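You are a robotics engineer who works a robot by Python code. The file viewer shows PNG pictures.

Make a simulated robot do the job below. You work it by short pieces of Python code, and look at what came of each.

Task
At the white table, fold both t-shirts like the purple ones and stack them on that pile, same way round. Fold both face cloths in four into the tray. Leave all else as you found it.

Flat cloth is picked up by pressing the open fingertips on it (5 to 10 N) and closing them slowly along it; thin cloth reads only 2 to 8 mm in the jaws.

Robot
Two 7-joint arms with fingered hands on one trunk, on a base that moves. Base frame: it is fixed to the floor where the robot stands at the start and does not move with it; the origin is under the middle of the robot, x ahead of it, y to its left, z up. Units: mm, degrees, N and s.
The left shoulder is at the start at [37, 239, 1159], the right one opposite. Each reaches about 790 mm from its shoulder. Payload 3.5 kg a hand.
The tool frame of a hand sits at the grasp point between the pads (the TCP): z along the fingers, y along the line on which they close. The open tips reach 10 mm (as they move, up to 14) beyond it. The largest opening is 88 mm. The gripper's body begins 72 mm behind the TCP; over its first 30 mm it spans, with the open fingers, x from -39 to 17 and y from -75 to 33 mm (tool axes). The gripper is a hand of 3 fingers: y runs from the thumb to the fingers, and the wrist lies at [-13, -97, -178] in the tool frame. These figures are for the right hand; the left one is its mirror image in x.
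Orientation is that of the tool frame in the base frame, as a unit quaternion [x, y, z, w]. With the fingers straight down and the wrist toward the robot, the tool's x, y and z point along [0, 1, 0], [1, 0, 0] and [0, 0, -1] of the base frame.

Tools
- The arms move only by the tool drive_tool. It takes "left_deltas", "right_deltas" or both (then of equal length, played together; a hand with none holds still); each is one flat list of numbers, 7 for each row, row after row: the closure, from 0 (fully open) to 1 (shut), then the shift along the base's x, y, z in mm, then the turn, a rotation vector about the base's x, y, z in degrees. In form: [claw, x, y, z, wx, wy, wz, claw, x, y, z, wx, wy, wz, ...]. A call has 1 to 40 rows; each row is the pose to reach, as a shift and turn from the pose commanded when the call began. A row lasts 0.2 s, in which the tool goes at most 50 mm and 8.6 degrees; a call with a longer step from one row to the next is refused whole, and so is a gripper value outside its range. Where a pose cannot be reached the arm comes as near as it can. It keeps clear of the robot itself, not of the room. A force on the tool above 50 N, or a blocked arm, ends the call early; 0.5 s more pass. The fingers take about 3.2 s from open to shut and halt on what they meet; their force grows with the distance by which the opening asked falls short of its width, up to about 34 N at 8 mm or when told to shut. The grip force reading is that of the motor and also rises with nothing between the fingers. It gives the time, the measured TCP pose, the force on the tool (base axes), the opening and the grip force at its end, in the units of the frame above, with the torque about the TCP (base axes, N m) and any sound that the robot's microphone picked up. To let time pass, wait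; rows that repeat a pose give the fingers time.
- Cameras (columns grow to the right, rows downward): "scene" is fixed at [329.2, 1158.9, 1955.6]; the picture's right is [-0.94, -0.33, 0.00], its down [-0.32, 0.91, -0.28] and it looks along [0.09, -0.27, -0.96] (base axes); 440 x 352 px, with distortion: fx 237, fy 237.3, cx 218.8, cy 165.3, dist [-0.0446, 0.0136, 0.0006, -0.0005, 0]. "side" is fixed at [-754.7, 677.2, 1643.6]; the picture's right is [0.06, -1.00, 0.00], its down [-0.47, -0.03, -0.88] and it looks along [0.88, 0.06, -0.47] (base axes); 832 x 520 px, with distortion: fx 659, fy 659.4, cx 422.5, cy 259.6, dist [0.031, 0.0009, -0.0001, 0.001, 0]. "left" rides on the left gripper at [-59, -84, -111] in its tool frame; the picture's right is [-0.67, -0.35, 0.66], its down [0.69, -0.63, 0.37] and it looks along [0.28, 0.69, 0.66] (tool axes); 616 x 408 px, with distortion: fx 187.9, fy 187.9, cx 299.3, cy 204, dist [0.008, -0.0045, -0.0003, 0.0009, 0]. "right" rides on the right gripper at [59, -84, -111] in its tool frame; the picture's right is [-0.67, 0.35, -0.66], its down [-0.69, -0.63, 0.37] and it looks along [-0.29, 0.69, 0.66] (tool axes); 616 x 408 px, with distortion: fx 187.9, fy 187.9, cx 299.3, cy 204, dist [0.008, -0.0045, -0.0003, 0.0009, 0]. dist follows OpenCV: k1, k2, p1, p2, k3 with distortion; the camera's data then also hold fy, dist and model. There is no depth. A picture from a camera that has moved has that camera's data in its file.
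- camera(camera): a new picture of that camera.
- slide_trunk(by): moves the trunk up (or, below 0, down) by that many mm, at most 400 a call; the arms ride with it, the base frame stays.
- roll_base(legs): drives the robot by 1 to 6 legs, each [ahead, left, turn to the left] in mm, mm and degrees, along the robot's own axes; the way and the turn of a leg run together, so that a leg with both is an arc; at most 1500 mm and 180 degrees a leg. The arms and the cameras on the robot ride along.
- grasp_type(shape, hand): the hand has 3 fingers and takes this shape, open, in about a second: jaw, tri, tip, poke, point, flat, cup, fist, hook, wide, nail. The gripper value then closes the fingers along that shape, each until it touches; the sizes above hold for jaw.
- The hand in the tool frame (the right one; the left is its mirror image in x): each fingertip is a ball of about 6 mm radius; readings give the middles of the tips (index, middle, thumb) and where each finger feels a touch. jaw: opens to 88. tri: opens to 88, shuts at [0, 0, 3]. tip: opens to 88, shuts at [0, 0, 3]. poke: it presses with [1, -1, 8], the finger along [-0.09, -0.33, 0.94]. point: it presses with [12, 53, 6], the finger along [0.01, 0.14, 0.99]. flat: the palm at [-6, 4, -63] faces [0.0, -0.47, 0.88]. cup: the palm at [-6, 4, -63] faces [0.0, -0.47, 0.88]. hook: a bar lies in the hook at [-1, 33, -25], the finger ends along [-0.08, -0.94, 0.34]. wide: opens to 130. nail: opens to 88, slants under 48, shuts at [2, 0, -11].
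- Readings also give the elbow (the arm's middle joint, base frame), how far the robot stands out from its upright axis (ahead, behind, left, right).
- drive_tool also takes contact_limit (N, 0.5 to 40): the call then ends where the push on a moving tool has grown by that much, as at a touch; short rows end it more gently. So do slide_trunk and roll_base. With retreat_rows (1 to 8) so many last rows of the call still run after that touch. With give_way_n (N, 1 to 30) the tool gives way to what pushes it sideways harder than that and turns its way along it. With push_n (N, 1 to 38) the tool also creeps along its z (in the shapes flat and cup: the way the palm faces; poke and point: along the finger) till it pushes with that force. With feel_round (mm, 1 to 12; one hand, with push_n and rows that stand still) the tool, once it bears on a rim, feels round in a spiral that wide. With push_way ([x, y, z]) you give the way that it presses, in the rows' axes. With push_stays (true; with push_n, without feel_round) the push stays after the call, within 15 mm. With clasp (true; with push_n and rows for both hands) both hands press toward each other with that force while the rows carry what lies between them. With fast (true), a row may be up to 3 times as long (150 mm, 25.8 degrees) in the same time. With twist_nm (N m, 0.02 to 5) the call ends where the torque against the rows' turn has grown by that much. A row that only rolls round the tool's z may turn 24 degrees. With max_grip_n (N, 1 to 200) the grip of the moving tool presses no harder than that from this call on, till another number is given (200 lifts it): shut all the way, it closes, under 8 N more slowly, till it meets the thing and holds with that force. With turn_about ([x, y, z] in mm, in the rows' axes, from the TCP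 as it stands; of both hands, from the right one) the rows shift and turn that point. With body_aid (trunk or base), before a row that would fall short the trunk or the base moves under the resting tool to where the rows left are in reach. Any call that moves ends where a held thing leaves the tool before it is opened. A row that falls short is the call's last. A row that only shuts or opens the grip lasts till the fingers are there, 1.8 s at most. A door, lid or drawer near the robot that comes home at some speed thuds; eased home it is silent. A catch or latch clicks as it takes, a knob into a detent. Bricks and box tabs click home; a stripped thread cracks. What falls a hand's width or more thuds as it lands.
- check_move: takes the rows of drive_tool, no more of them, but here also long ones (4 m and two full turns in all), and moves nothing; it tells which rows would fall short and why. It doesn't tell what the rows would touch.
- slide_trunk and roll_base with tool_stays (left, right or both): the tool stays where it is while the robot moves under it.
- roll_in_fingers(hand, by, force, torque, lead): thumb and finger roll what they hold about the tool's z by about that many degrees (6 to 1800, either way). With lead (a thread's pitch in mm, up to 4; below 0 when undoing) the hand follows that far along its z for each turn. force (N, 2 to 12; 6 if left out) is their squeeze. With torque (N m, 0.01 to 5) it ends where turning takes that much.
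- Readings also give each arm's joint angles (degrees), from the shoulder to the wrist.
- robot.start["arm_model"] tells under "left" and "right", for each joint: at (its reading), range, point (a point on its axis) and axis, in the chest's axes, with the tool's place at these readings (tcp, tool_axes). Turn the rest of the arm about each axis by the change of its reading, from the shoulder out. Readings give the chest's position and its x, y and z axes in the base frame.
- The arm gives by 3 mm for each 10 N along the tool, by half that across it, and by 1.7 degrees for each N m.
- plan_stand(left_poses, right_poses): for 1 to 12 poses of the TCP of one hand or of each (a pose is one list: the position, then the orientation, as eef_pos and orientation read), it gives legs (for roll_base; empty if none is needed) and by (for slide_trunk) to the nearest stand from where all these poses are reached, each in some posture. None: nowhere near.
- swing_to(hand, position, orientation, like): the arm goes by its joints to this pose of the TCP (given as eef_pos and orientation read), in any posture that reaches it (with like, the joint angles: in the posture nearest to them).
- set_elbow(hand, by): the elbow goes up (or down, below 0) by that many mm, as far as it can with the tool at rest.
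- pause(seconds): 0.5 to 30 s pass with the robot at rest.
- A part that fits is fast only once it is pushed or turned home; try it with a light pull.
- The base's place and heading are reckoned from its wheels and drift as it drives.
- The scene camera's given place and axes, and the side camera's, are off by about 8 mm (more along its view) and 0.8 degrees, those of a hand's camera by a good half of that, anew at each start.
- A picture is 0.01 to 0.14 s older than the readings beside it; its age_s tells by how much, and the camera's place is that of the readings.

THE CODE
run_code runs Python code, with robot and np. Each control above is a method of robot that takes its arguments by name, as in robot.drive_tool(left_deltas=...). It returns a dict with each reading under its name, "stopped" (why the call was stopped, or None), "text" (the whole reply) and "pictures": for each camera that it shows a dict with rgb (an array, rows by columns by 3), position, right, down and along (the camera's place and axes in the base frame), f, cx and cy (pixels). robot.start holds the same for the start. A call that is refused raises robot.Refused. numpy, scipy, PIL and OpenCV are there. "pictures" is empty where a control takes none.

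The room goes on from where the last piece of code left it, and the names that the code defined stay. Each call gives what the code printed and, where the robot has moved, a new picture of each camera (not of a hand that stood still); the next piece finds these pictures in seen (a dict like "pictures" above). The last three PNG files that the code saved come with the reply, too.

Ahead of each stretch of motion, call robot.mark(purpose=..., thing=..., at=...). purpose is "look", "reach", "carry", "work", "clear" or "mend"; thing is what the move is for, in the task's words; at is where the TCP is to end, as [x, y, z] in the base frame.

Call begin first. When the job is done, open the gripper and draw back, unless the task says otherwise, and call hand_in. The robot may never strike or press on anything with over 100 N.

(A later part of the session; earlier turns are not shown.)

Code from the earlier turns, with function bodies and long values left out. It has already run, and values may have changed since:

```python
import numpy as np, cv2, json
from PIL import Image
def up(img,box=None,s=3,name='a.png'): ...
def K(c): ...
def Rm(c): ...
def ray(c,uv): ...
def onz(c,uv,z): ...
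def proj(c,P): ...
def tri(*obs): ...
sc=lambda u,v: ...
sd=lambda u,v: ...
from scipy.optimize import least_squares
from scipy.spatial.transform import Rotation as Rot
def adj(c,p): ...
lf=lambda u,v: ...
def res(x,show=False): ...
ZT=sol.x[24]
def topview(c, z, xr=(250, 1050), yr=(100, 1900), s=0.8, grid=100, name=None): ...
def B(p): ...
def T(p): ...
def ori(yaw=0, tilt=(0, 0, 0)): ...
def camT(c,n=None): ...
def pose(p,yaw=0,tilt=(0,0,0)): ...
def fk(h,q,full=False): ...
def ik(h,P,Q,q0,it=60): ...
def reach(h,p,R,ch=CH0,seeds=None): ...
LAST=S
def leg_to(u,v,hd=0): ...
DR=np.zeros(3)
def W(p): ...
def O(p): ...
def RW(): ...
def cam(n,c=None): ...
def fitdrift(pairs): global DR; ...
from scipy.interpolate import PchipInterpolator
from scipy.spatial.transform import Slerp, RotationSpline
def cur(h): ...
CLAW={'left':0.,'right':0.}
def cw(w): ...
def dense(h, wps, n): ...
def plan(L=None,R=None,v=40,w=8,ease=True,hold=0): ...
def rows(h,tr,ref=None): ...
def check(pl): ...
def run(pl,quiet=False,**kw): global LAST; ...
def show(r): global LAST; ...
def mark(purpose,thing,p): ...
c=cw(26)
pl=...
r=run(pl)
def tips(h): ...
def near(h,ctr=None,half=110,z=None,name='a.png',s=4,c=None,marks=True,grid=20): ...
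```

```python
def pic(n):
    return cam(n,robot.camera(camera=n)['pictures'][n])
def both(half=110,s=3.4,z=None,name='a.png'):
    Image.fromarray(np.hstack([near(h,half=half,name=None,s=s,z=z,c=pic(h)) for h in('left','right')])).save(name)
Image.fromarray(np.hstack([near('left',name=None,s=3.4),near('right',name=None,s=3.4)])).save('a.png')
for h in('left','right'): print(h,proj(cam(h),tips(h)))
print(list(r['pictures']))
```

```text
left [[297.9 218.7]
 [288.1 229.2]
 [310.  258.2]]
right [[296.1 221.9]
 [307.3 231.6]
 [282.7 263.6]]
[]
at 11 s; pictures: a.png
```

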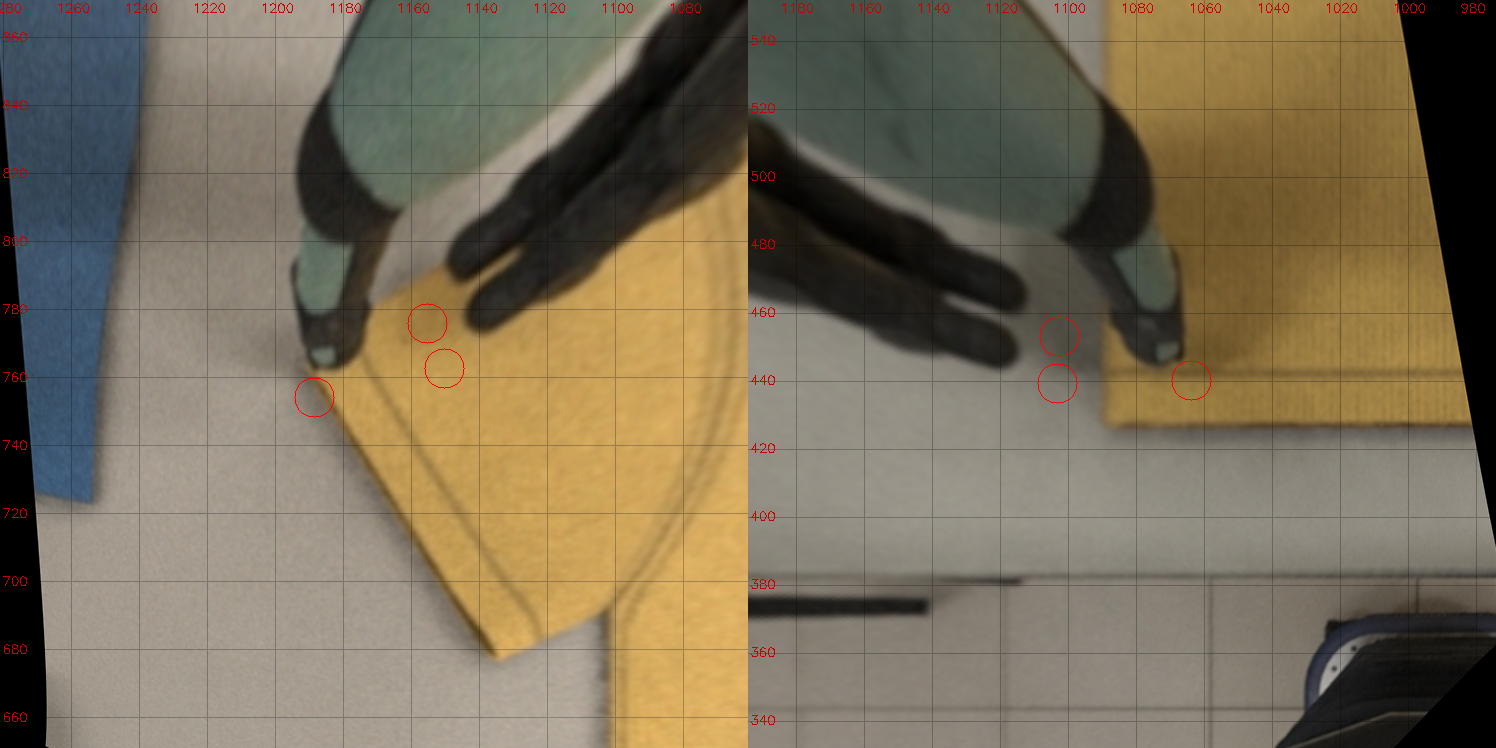

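```python
mark('reach','yellow t-shirt',(768,1160,788))
r=run(plan(L=[((768,1160,798),None)],R=[((442,1072,798),None)],v=25),quiet=True)
def still(hs,n,c=None): return {h+'_deltas':[float(CLAW[h] if c is None else c),0,0,0,0,0,0]*n for h in hs}
r=robot.drive_tool(**still(['left','right'],5),push_n=7); show(r); print(r['text']); print(tips('left'),tips('right'))
```

```text
t 13.9 stopped None
left uvz [ 768.2 1158.9  792.6] yaw -70 zdir [0.0, 0.0, -1.0] w 26.2 gf 0.1 F [-0.5, 1.3, 1.6] elb [ 467.9 1331.2  940. ] q [65, 49, -32, 70, 116, -89, -24]
right uvz [ 441.6 1071.8  791.3] yaw 85 zdir [0.0, -0.0, -1.0] w 24.3 gf 0.0 F [0.2, 1.8, 10.2] elb [ 533.1  762.2 1144. ] q [125, 19, -106, 118, -142, 35, -117]
base uv [132.3 921.5] head 0.5 chest [ 188.6  925.1 1049.1] [-135.0, 320.0]
  | left joints allow a turn about the tool's z of: [40.0, -140.0] | right joints allow a turn about the tool's z of: [60.0, -20.0]
clock: 13.9
left_eef_pos: [639.8, 1238.7, 792.6]
left_orientation: [0.974, 0.228, 0.002, 0.0]
left_contact_force: [-0.5, 1.3, 1.6]
left_mean force: [0.05, 1.02, 1.8]
left_ft_torque: [-0.12, 0.08, -0.12]
left_grip_width: 26.2
left_finger_force: 0.1
left_shape: jaw
left_fingertips: [[-5.1, 20.0, 3.9], [8.9, 19.8, 4.5], [0.0, -18.9, 2.3]]
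left_joint angles: [65.2, 49.4, -31.5, 69.6, 115.8, -89.1, -24.4]
left_elbow: [322.0, 1376.0, 940.0]
right_eef_pos: [325.2, 1115.3, 791.3]
right_orientation: [-0.011, 1.0, -0.002, 0.002]
right_contact_force: [0.2, 1.8, 10.2]
right_mean force: [0.56, 2.35, 3.96]
right_ft_torque: [-0.29, 0.07, 0.07]
right_grip_width: 24.3
right_finger_force: 0.0
right_shape: jaw
right_fingertips: [[4.8, 18.3, 4.2], [-9.0, 19.8, 2.9], [0.2, -19.9, 3.0]]
right_joint angles: [124.7, 19.0, -106.2, 118.1, -142.5, 34.6, -116.9]
right_elbow: [451.0, 818.0, 1144.0]
left joints allow a turn about the tool's z of: [40.0, -140.0]
right joints allow a turn about the tool's z of: [60.0, -20.0]
trunk travel left (down, up): [-135.0, 320.0]
robot x, y, heading: [34.8, 931.0, 7.0]
stands out: [670.0, 240.0, 480.0, 300.0]
chest position: [90.3, 941.0, 1049.1]
chest axes: [[0.9555, 0.1191, -0.2701], [-0.1239, 0.9923, -0.001], [0.2679, 0.0344, 0.9628]]
[[ 770.2 1138.4  788.7]
 [ 783.3 1143.3  788.2]
 [ 761.7 1176.7  790.3]] [[ 438.5 1090.5  787. ]
 [ 452.4 1090.7  788.4]
 [ 439.6 1052.   788.4]]
at 14 s; pictures: scene, right, left, side
```

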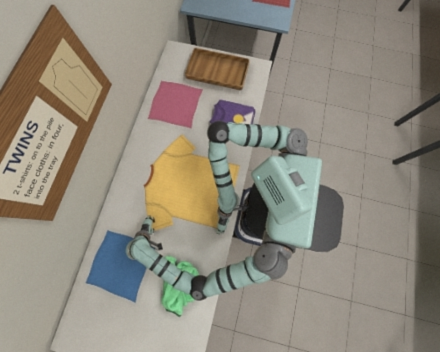

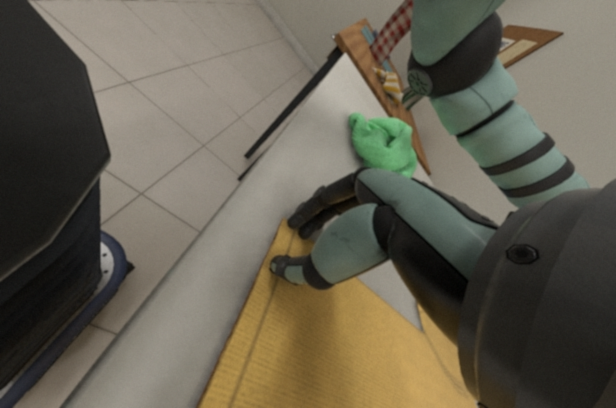

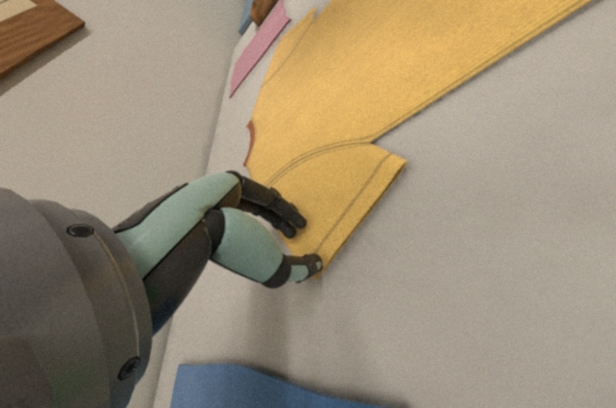

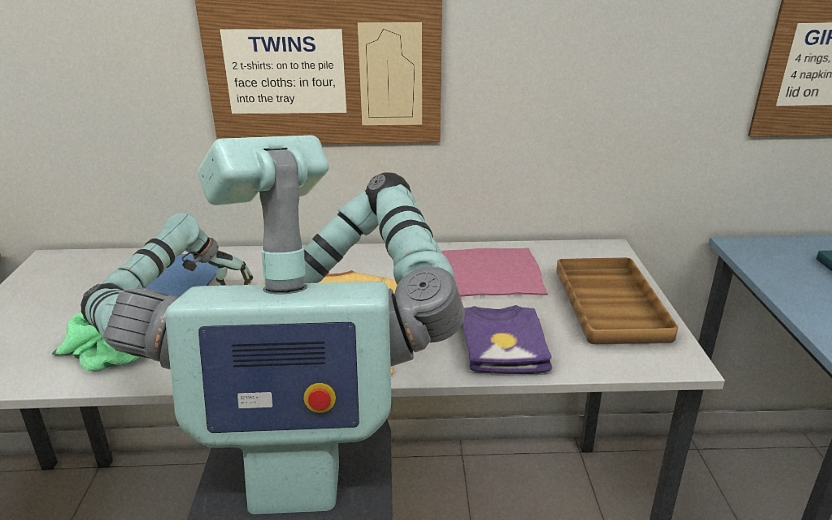

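```python
def pinch(sh,pre=4,n=6,post=2,push=7):
    kw={}
    for h,d in sh.items():
        c0=CLAW[h]; d=RW().inv().apply(np.array([d[0],d[1],0.])); rr=[c0,0,0,0,0,0,0]*pre
        for i in range(1,n+1): rr+=[c0+(1-c0)*i/n]+list(map(float,d*i/n))+[0,0,0]
        rr+=([1.]+list(map(float,d))+[0,0,0])*post
        kw[h+'_deltas']=rr; CLAW[h]=1.
    r=robot.drive_tool(**kw,push_n=push); show(r); return r
r=pinch({'left':(3,-9),'right':(0,-9)},pre=5); print(tips('left'),tips('right'))
def zoom(name='a.png',s=5,box=(220,150,370,310)):
    Image.fromarray(np.hstack([np.array(up(pic(h)['rgb'],box,s,'tmp.jpg')) for h in('left','right')])).save(name)
zoom()
```

```text
t 17.0 stopped None
left uvz [ 770.6 1150.1  790.1] yaw -70 zdir [0.0, -0.0, -1.0] w 3.7 gf 34.4 F [0.5, 3.7, 9.2] elb [ 472.2 1324.7  939. ] q [66, 48, -32, 69, 115, -88, -24]
right uvz [ 441.8 1063.2  790.2] yaw 85 zdir [0.0, 0.0, -1.0] w 5.3 gf 33.7 F [0.8, 3.3, 9.3] elb [ 536.2  753.8 1141. ] q [124, 21, -106, 120, -144, 35, -117]
base uv [132.2 921.5] head 0.5 chest [ 187.4  925.1 1049.2] [-135.0, 320.0]
  | left joints allow a turn about the tool's z of: [40.0, -140.0] | right joints allow a turn about the tool's z of: [60.0, -20.0]
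[[ 768.1 1141.3  787.9]
 [ 781.9 1150.   788.8]
 [ 768.2 1152.5  790. ]] [[ 436.7 1073.1  787.7]
 [ 450.2 1067.   788.2]
 [ 439.8 1062.6  791.9]]
at 18 s; pictures: scene, right, left, side, a.png
```

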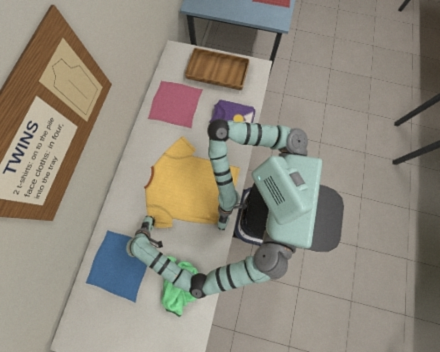

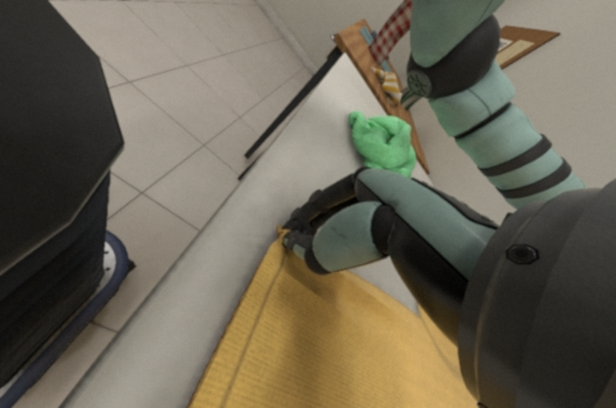

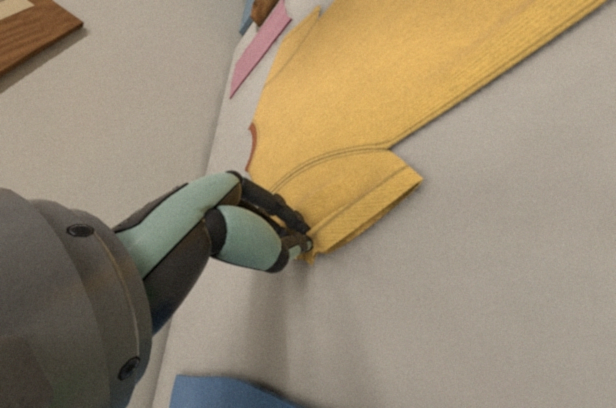

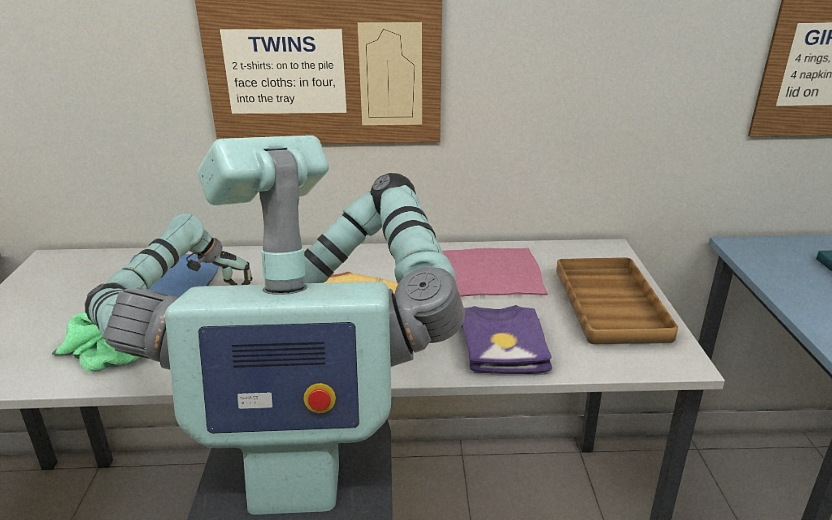

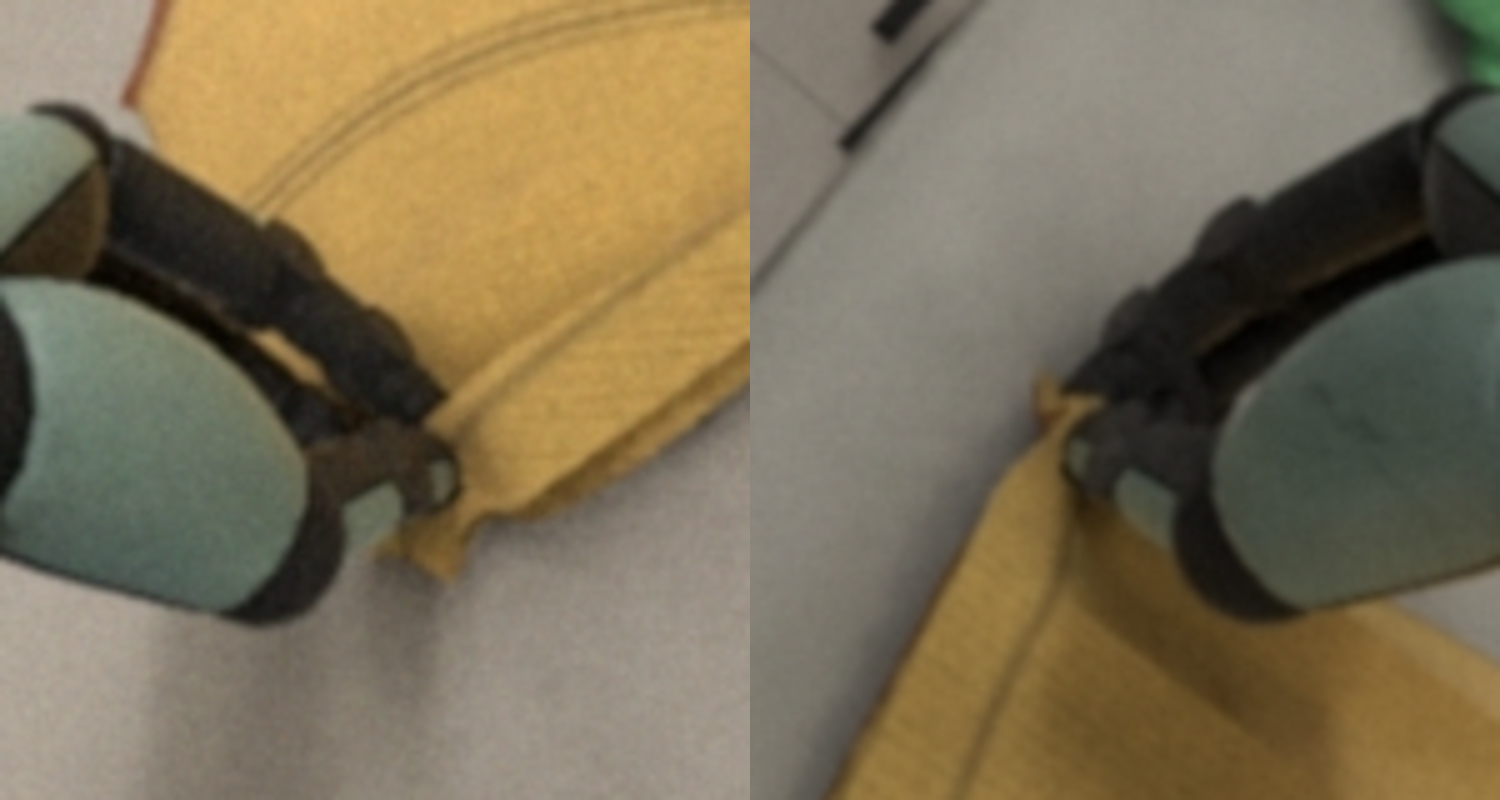

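```python
ZT=780.
def arc(p0,p1,hgt,r0,r1,a0=0,a1=180,step=20):
    p0=np.array(p0,float);p1=np.array(p1,float); sl=Slerp([0,1],Rot.concatenate([r0,r1])); out=[]
    for a in np.arange(a0+step,a1+1e-6,step):
        s=(1-np.cos(np.radians(a)))/2; p=p0+(p1-p0)*s; p[2]+=hgt*np.sin(np.radians(a)); out.append((p,sl(a/180)))
    return out
pL,rL=cur('left');pR,rR=cur('right')
aL=(pL,(770,884,803),100,rL,ori(-78,(25,0,0))); aR=(pR,(442,966,800),36,rR,ori(85,(30,0,0)))
mark('work','yellow t-shirt',(770,884,803))
check(plan(L=arc(*aL),R=arc(*aR),v=28))
r=run(plan(L=arc(*aL,0,120),R=arc(*aR,0,120),v=28))
def sview(name='b.png',xr=(350,1060),yr=(400,1500),s=1.3,z=None):
    return topview(pic('scene'),ZT+5 if z is None else z,xr=xr,yr=yr,s=s,grid=50,name=name)
sview();
```

```text
15 rows: every row is in reach
left fingertips at the last pose, as now bent (base frame): [[669.0, 960.0, 794.0], [679.0, 967.0, 799.0], [669.0, 968.0, 800.0]]
right fingertips at the last pose, as now bent (base frame): [[331.0, 1018.0, 798.0], [343.0, 1015.0, 796.0], [335.0, 1009.0, 797.0]]
t 21.6 stopped stopped in row 11 (left hand): the held thing left the tool; the commanded pose is now the measured one
left uvz [771.  949.  884.1] yaw -74 zdir [-0.01, 0.29, -0.96] w 0.0 gf 34.2 F [1.0, 1.4, 3.1] elb [ 545.  1177.5 1025. ] q [95, 27, -50, 60, 110, -101, 3]
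right uvz [442.  988.1 825.1] yaw 85 zdir [-0.0, 0.34, -0.94] w 1.4 gf 34.2 F [-0.6, 1.5, 0.1] elb [ 527.7  572.6 1038. ] q [94, 48, -92, 139, -165, 37, -130]
base uv [132.3 921.5] head 0.5 chest [ 189.2  923.7 1050.2] [-135.0, 319.0]
  | left joints allow a turn about the tool's z of: [30.0, -140.0] | right joints allow a turn about the tool's z of: [10.0, -120.0] | stopped in row 11 (left hand): the held thing left the tool; the commanded pose is now the measured one
at 22 s; pictures: scene, right, left, side, b.png
```

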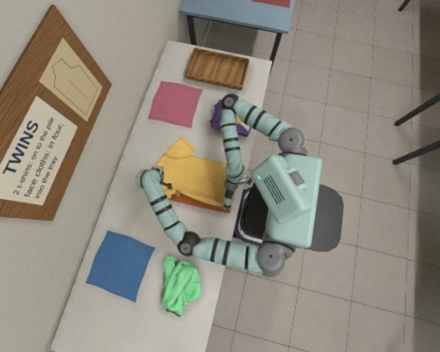

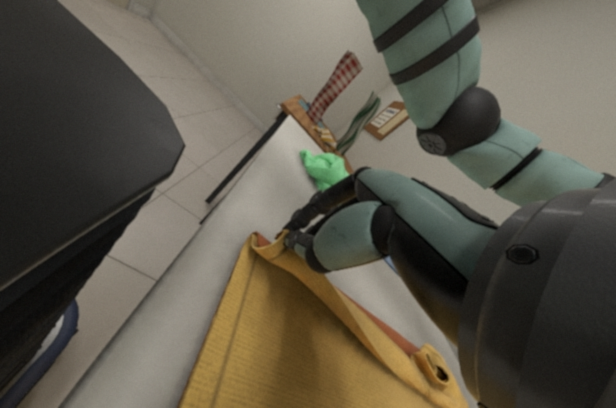

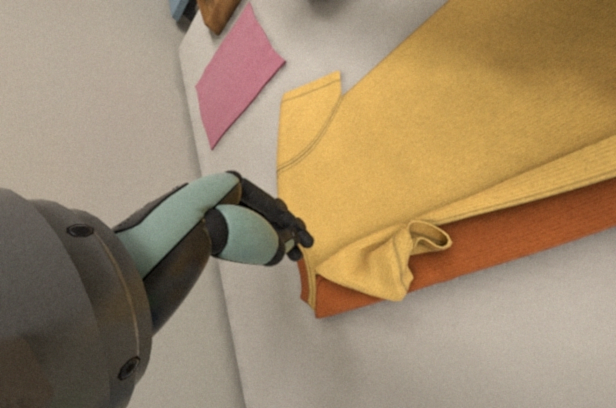

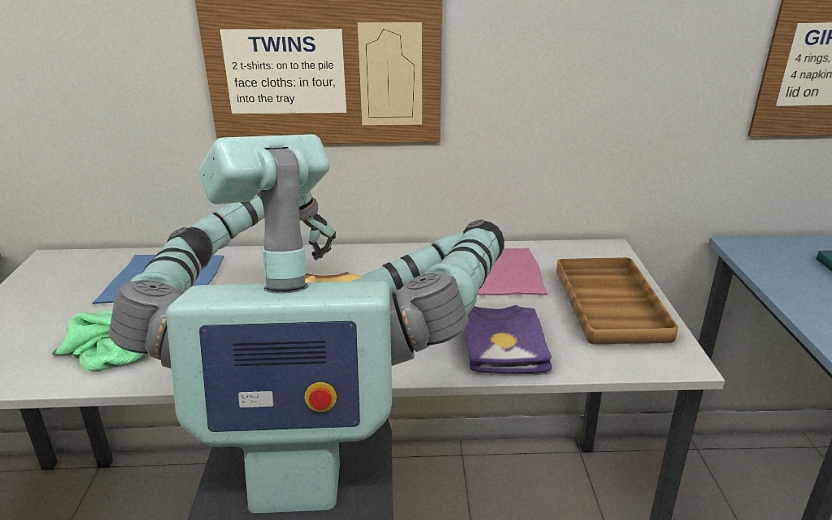

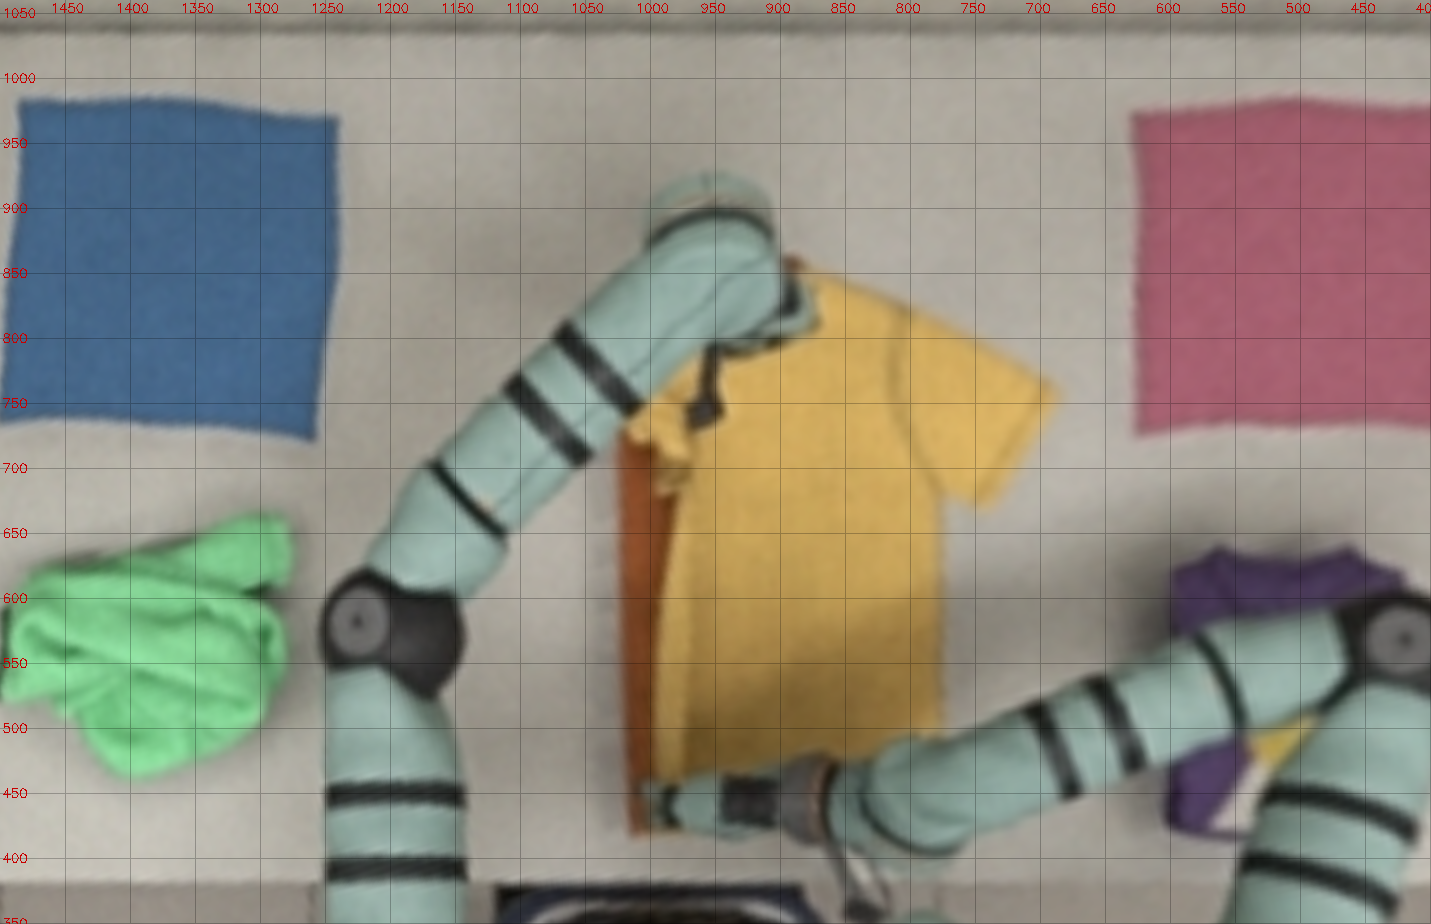

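```python
topview(cam('left'),ZT+10,xr=(560,920),yr=(740,1100),s=2.8,grid=20,name='a.png')
zoom('b.png',box=(220,170,420,330),s=3.7)
up(seen['left']['rgb'],(280,170,500,340),6,'c.png'); print(tips('right'),LAST['right_fingertips'],LAST['left_fingertips'])
print(r['text'])
```

```text
[[438.  997.5 825.8]
 [453.6 991.6 824.1]
 [440.8 988.9 826.8]] [[4.8, 8.7, 2.5], [-11.3, 3.9, 2.1], [1.3, 1.2, -1.3]] [[-5.2, -3.5, 0.1], [7.7, -5.5, -4.1], [1.0, 7.6, -3.6]]
clock: 21.6
left_eef_pos: [666.3, 1030.4, 884.1]
left_orientation: [0.972, 0.184, 0.006, -0.145]
left_contact_force: [1.0, 1.4, 3.1]
left_ft_torque: [-0.03, 0.3, 0.05]
left_grip_width: 0.0
left_finger_force: 34.2
left_shape: jaw
left_fingertips: [[-5.2, -3.5, 0.1], [7.7, -5.5, -4.1], [1.0, 7.6, -3.6]]
left_joint angles: [94.7, 27.0, -50.0, 59.8, 109.6, -101.2, 2.8]
left_elbow: [416.0, 1232.0, 1025.0]
right_eef_pos: [335.0, 1032.2, 825.1]
right_orientation: [-0.013, 0.985, 0.17, -0.018]
right_contact_force: [-0.6, 1.5, 0.1]
right_ft_torque: [-0.08, -0.18, 0.1]
right_grip_width: 1.4
right_finger_force: 34.2
right_shape: jaw
right_fingertips: [[4.8, 8.7, 2.5], [-11.3, 3.9, 2.1], [1.3, 1.2, -1.3]]
right_joint angles: [94.1, 48.5, -92.3, 139.3, -164.6, 37.0, -129.5]
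right_elbow: [467.0, 629.0, 1038.0]
left joints allow a turn about the tool's z of: [30.0, -140.0]
right joints allow a turn about the tool's z of: [10.0, -120.0]
trunk travel left (down, up): [-135.0, 319.0]
robot x, y, heading: [34.8, 931.0, 7.0]
stands out: [680.0, 240.0, 330.0, 420.0]
chest position: [91.1, 939.7, 1050.2]
chest axes: [[0.9556, 0.1193, -0.2695], [-0.1239, 0.9923, 0.0002], [0.2674, 0.0332, 0.963]]
stopped in row 11 (left hand): the held thing left the tool; the commanded pose is now the measured one
at 23 s; pictures: a.png, b.png, c.png
```

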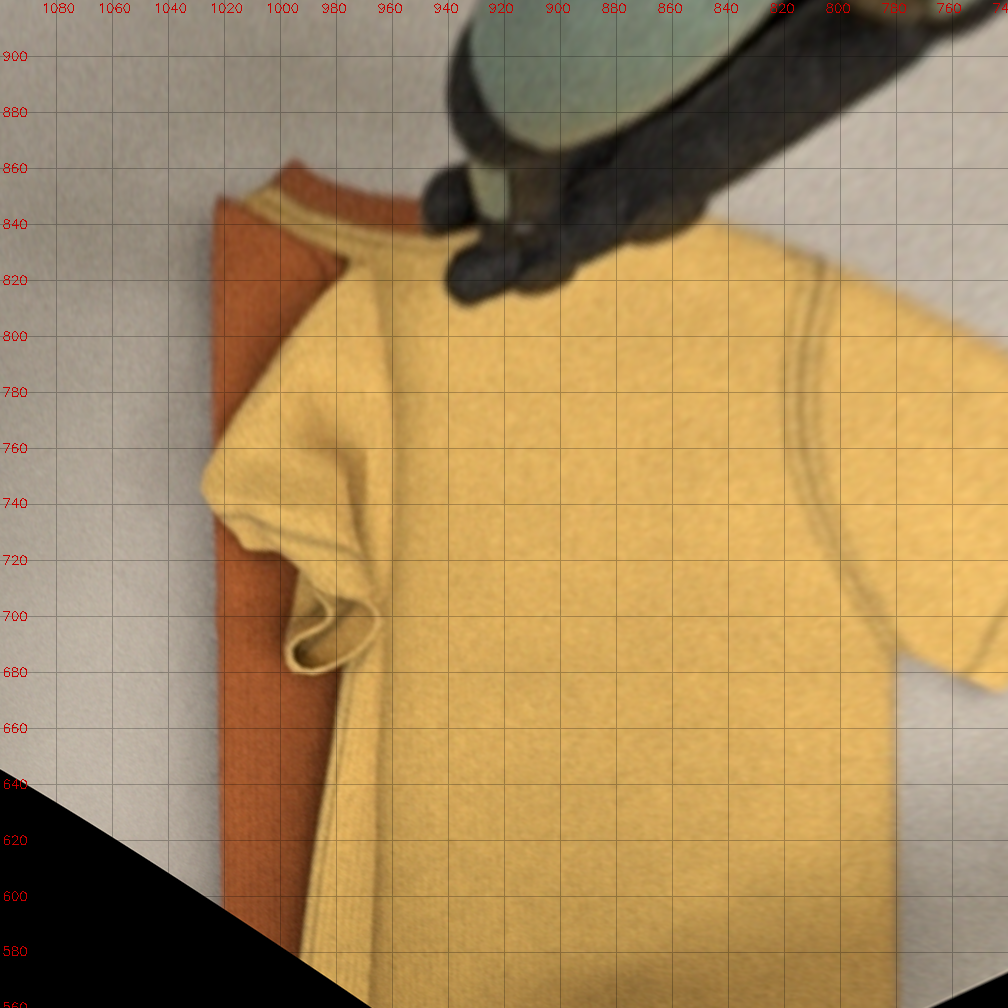

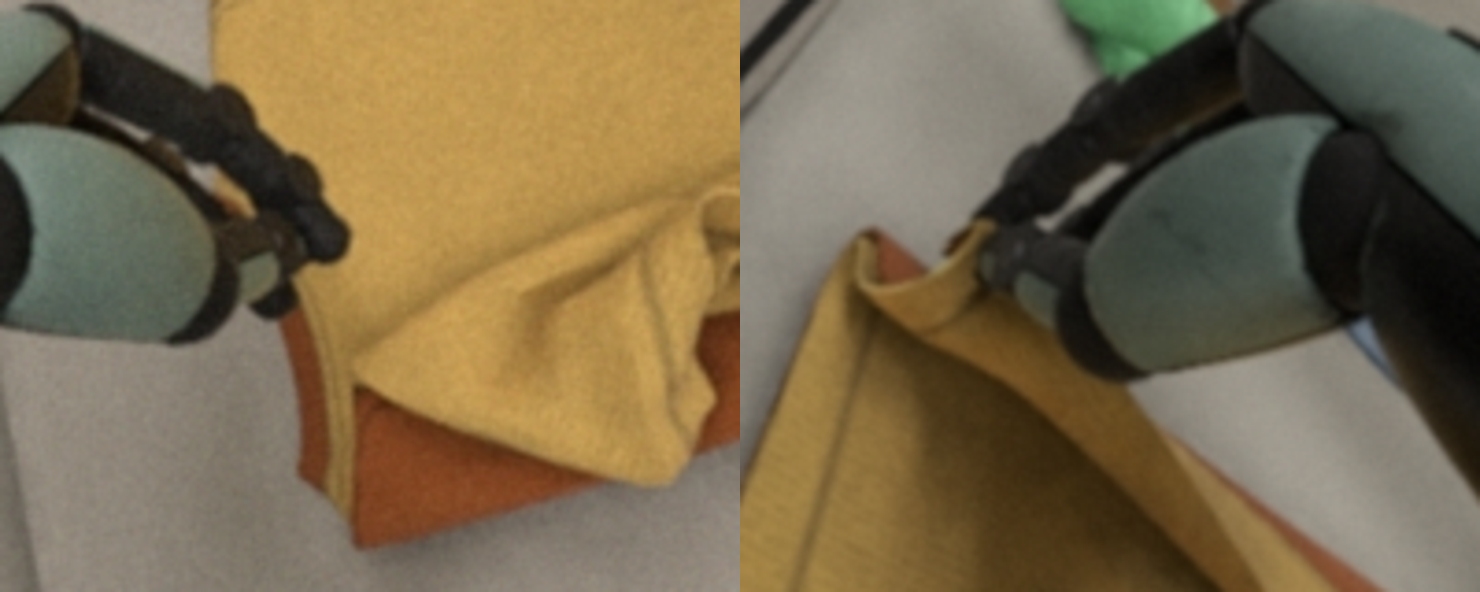

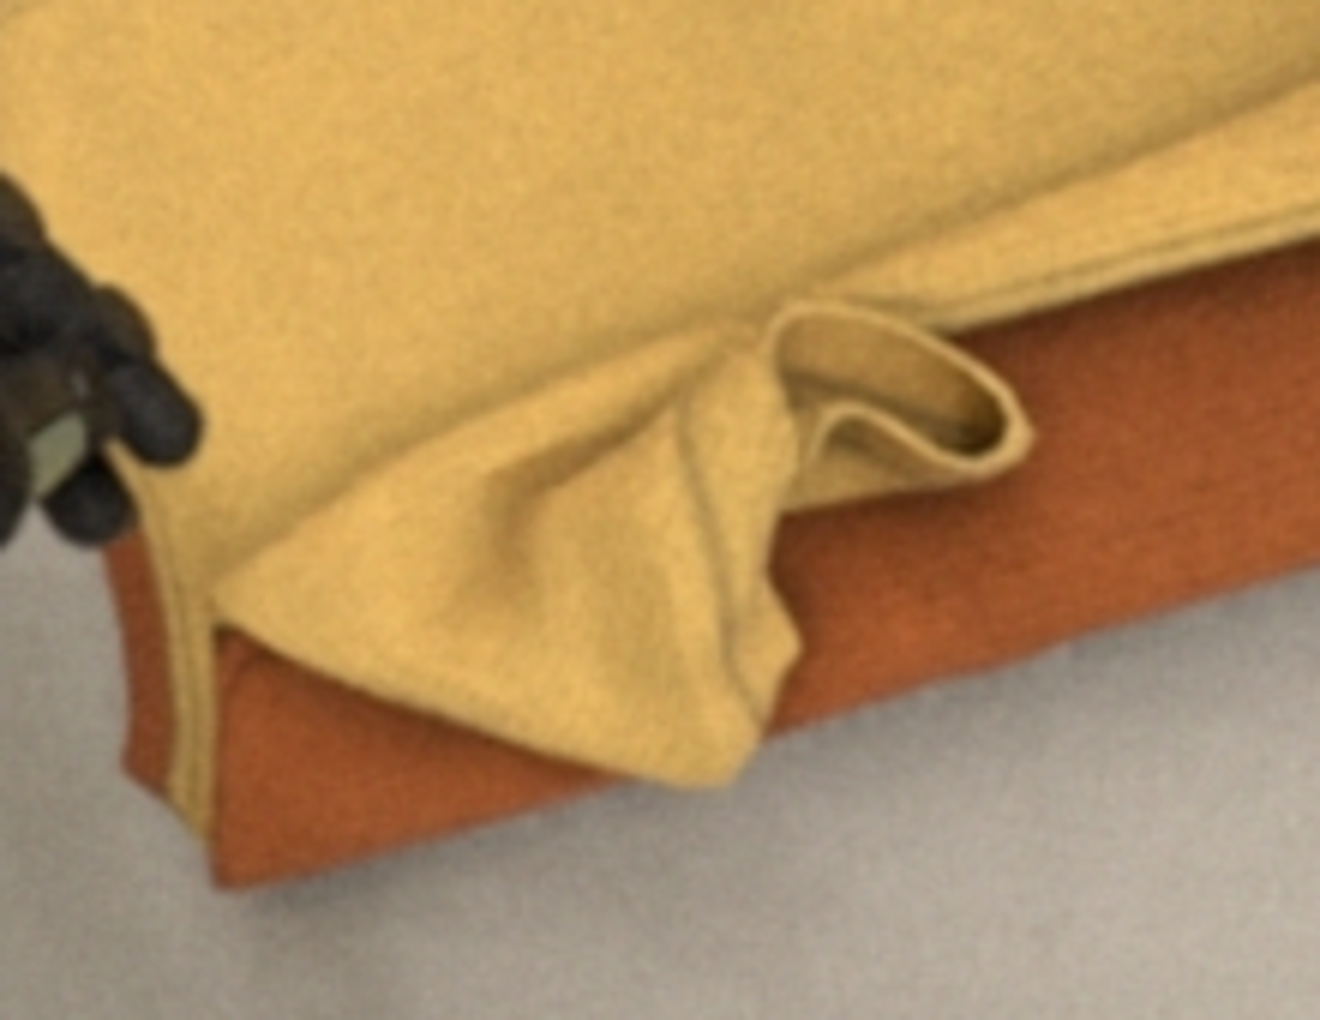

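```python
up(seen['right']['rgb'],(380,310,490,408),9,'a.png')
up(seen['scene']['rgb'],(140,160,220,230),12,'b.png')
cl,cr,cs=cam('left'),cam('right'),cam('scene')
L6=lambda u,v:(280+(u+.5)/6-.5,170+(v+.5)/6-.5)
for nm,uv in dict(tip=L6(735,780),tip2=L6(690,785),k=L6(800,650),corner=L6(1030,435),loop=L6(790,305),mid=L6(790,430),ridge=L6(640,450)).items():
    print(nm,[ (onz(cl,uv,z)[:2].round().tolist(),z,((proj(cr,onz(cl,uv,z))[0]-[380,310])*9).round().tolist(),((proj(cs,onz(cl,uv,z))[0]-[140,160])*12).round().tolist()) for z in(790,805,820)])
```

```text
tip [([744.0, 1028.0], 790, [314.0, 286.0], [295.0, 467.0]), ([740.0, 1025.0], 805, [396.0, 273.0], [298.0, 457.0]), ([736.0, 1022.0], 820, [484.0, 259.0], [301.0, 446.0])]
tip2 [([751.0, 1027.0], 790, [336.0, 308.0], [280.0, 460.0]), ([747.0, 1024.0], 805, [417.0, 294.0], [283.0, 450.0]), ([742.0, 1021.0], 820, [503.0, 279.0], [287.0, 440.0])]
k [([725.0, 1013.0], 790, [301.0, 347.0], [350.0, 443.0]), ([722.0, 1011.0], 805, [389.0, 330.0], [350.0, 434.0]), ([720.0, 1009.0], 820, [483.0, 313.0], [350.0, 425.0])]
corner [([680.0, 995.0], 790, [211.0, 380.0], [465.0, 427.0]), ([681.0, 994.0], 805, [313.0, 360.0], [459.0, 419.0]), ([682.0, 994.0], 820, [421.0, 339.0], [451.0, 411.0])]
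loop [([698.0, 964.0], 790, [375.0, 700.0], [446.0, 344.0]), ([698.0, 965.0], 805, [478.0, 663.0], [440.0, 341.0]), ([697.0, 967.0], 820, [585.0, 624.0], [434.0, 338.0])]
mid [([709.0, 982.0], 790, [347.0, 555.0], [410.0, 380.0]), ([707.0, 982.0], 805, [443.0, 528.0], [406.0, 375.0]), ([706.0, 982.0], 820, [545.0, 498.0], [402.0, 369.0])]
ridge [([731.0, 976.0], 790, [440.0, 657.0], [362.0, 352.0]), ([728.0, 977.0], 805, [532.0, 625.0], [361.0, 349.0]), ([726.0, 977.0], 820, [628.0, 591.0], [360.0, 345.0])]
at 23 s; pictures: a.png, b.png
```

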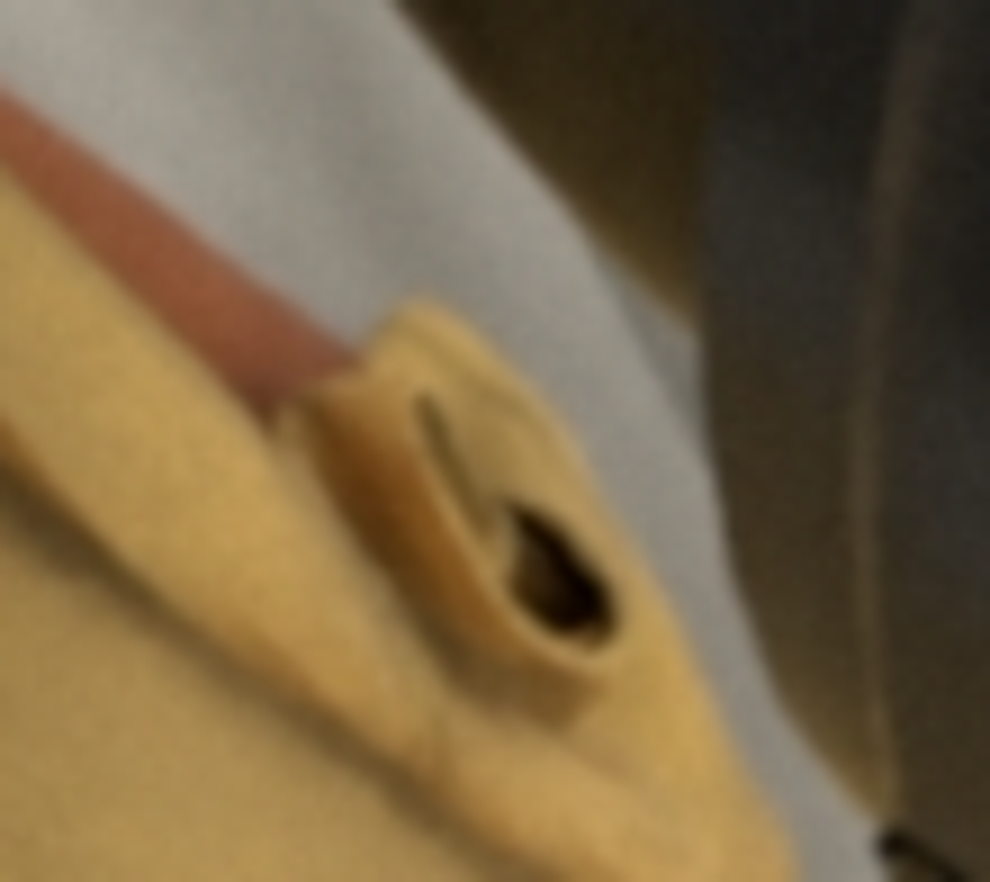

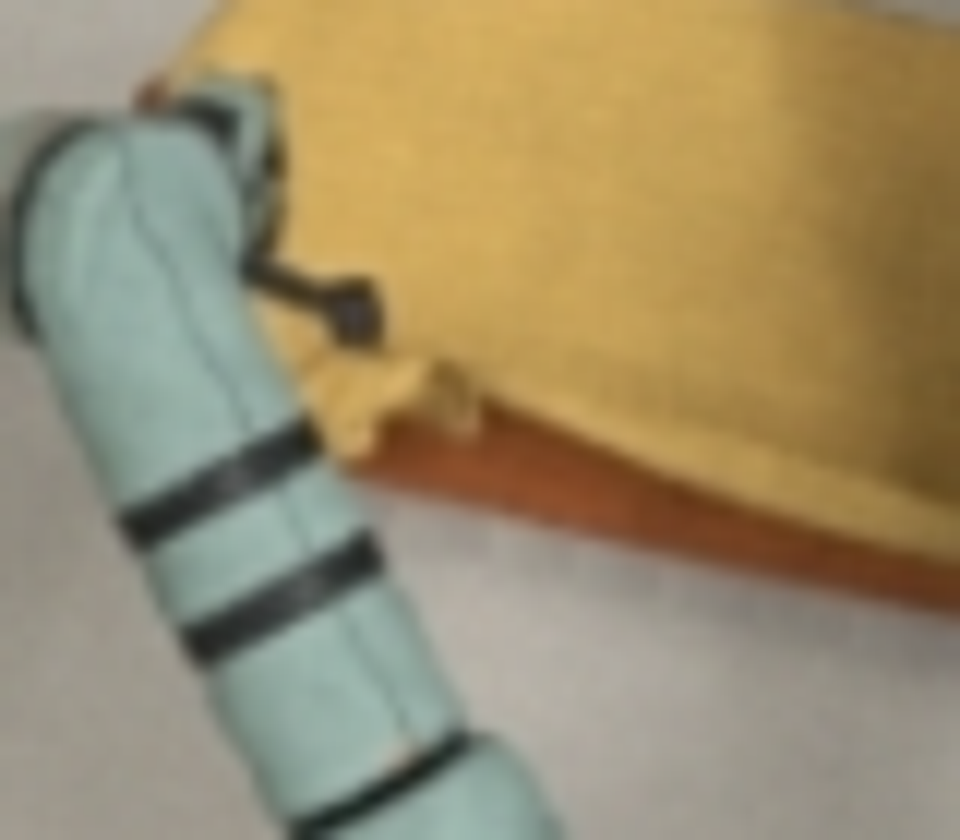

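```python
mark('mend','yellow t-shirt',(745,1016,835))
c=cw(36)
r=run(plan(L=[((757,990,870),ori(-74,(8,0,0)),c),((745,1016,838),ori(-75),c)],R=[((442,972,817),ori(85,(25,0,0))),((442,958,802),ori(85,(30,0,0)))],v=28,hold=2),max_grip_n=12)
print(LAST['right_fingertips'])
Image.fromarray(np.hstack([near('left',name=None,s=3.4,z=808,c=pic('left')),near('right',name=None,s=3.4,z=790,c=pic('right'))])).save('a.png')
```

```text
t 25.0 stopped None
left uvz [ 744.7 1016.9  837.6] yaw -75 zdir [0.0, -0.0, -1.0] w 35.4 gf 0.1 F [0.3, 0.6, 2.9] elb [ 502.4 1281.   953. ] q [74, 41, -39, 80, 111, -88, -7]
right uvz [442.  957.8 801.8] yaw 84 zdir [0.0, 0.5, -0.87] w 0.0 gf 12.3 F [0.3, -0.2, 2.4] elb [467.4 503.  957. ] q [69, 57, -82, 140, -165, 25, -144]
base uv [132.3 921.5] head 0.5 chest [ 188.7  923.9 1050.4] [-135.0, 319.0]
  | left joints allow a turn about the tool's z of: [60.0, -130.0] | right joints allow a turn about the tool's z of: [20.0, -120.0]
[[3.4, 8.5, 4.2], [-10.1, 4.7, 2.9], [0.7, 0.2, 1.5]]
at 26 s; pictures: scene, right, left, side, a.png
```

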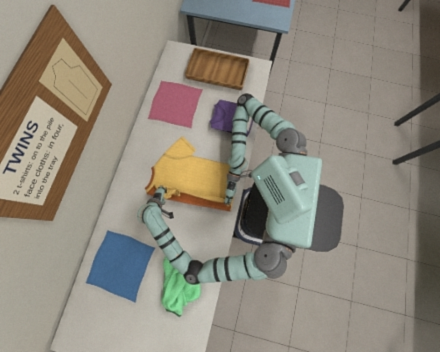

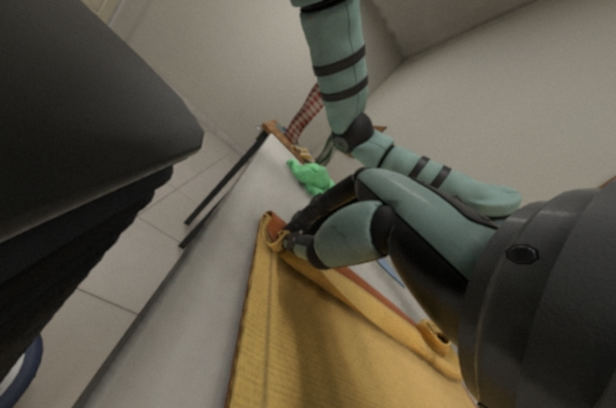

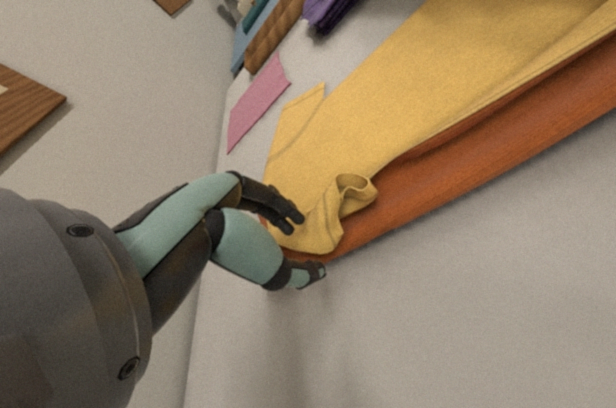

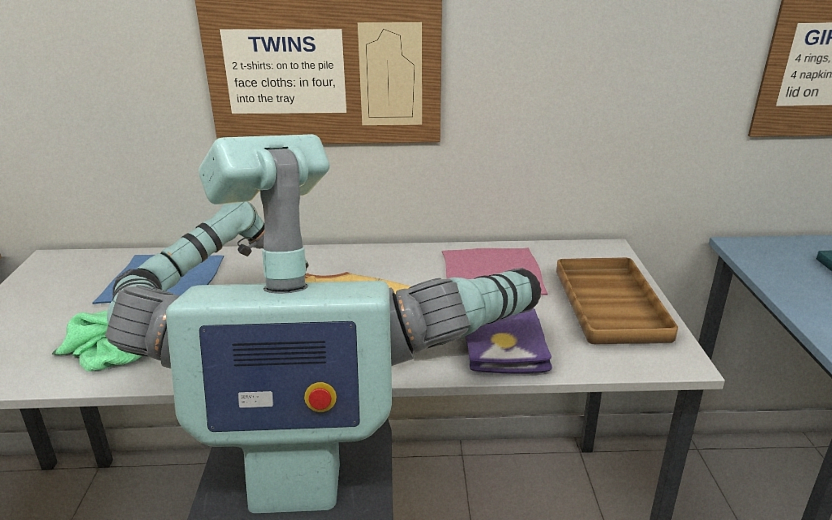

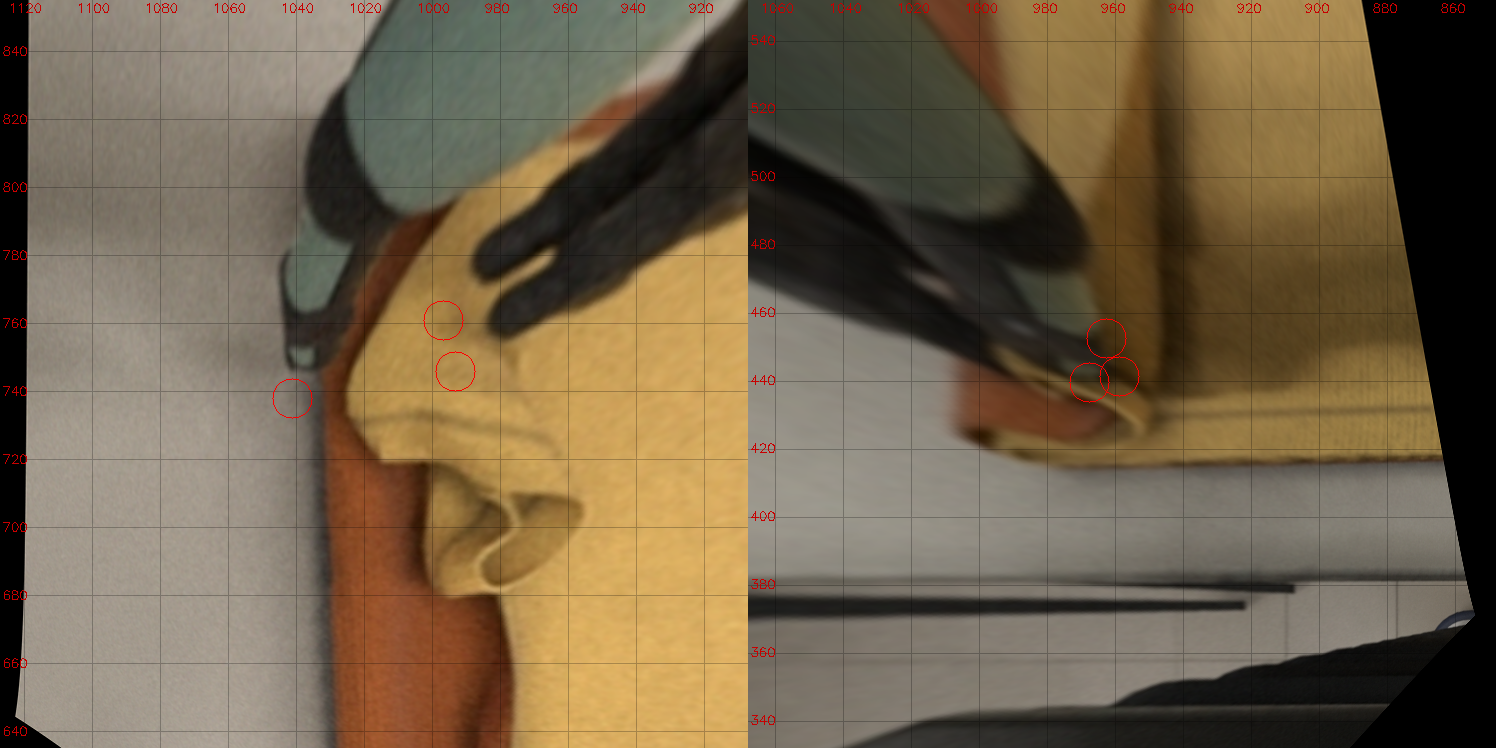

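```python
mark('mend','yellow t-shirt',(744,1012,805))
r=run(plan(L=[((744,1014,805),None)],v=20),quiet=True)
r=robot.drive_tool(left_deltas=[.7,0,0,0,0,0,0, .8,0,0,0,0,0,0, .9,0,0,0,0,0,0, 1,0,0,0,0,0,0, 1,0,0,0,0,0,0],max_grip_n=12); CLAW['left']=1.; show(r); print(LAST['left_fingertips']); zoom()
```

```text
t 29.9 stopped None
left uvz [ 743.4 1013.9  804.9] yaw -75 zdir [0.0, -0.0, -1.0] w 10.0 gf 12.5 F [0.1, 1.1, 2.7] elb [ 497.  1277.6  936. ] q [71, 39, -39, 79, 107, -85, -10]
right uvz [442.  957.8 801.8] yaw 84 zdir [0.0, 0.5, -0.87] w 0.0 gf 12.2 F [0.4, -0.2, 2.4] elb [467.4 503.  957. ] q [69, 57, -82, 140, -165, 25, -144]
base uv [132.3 921.5] head 0.5 chest [ 188.7  923.9 1050.4] [-135.0, 319.0]
  | left joints allow a turn about the tool's z of: [60.0, -130.0]
[[-6.1, 8.3, 1.9], [9.5, 9.3, 1.4], [-1.4, -3.7, -0.3]]
at 30 s; pictures: scene, left, side, a.png
```

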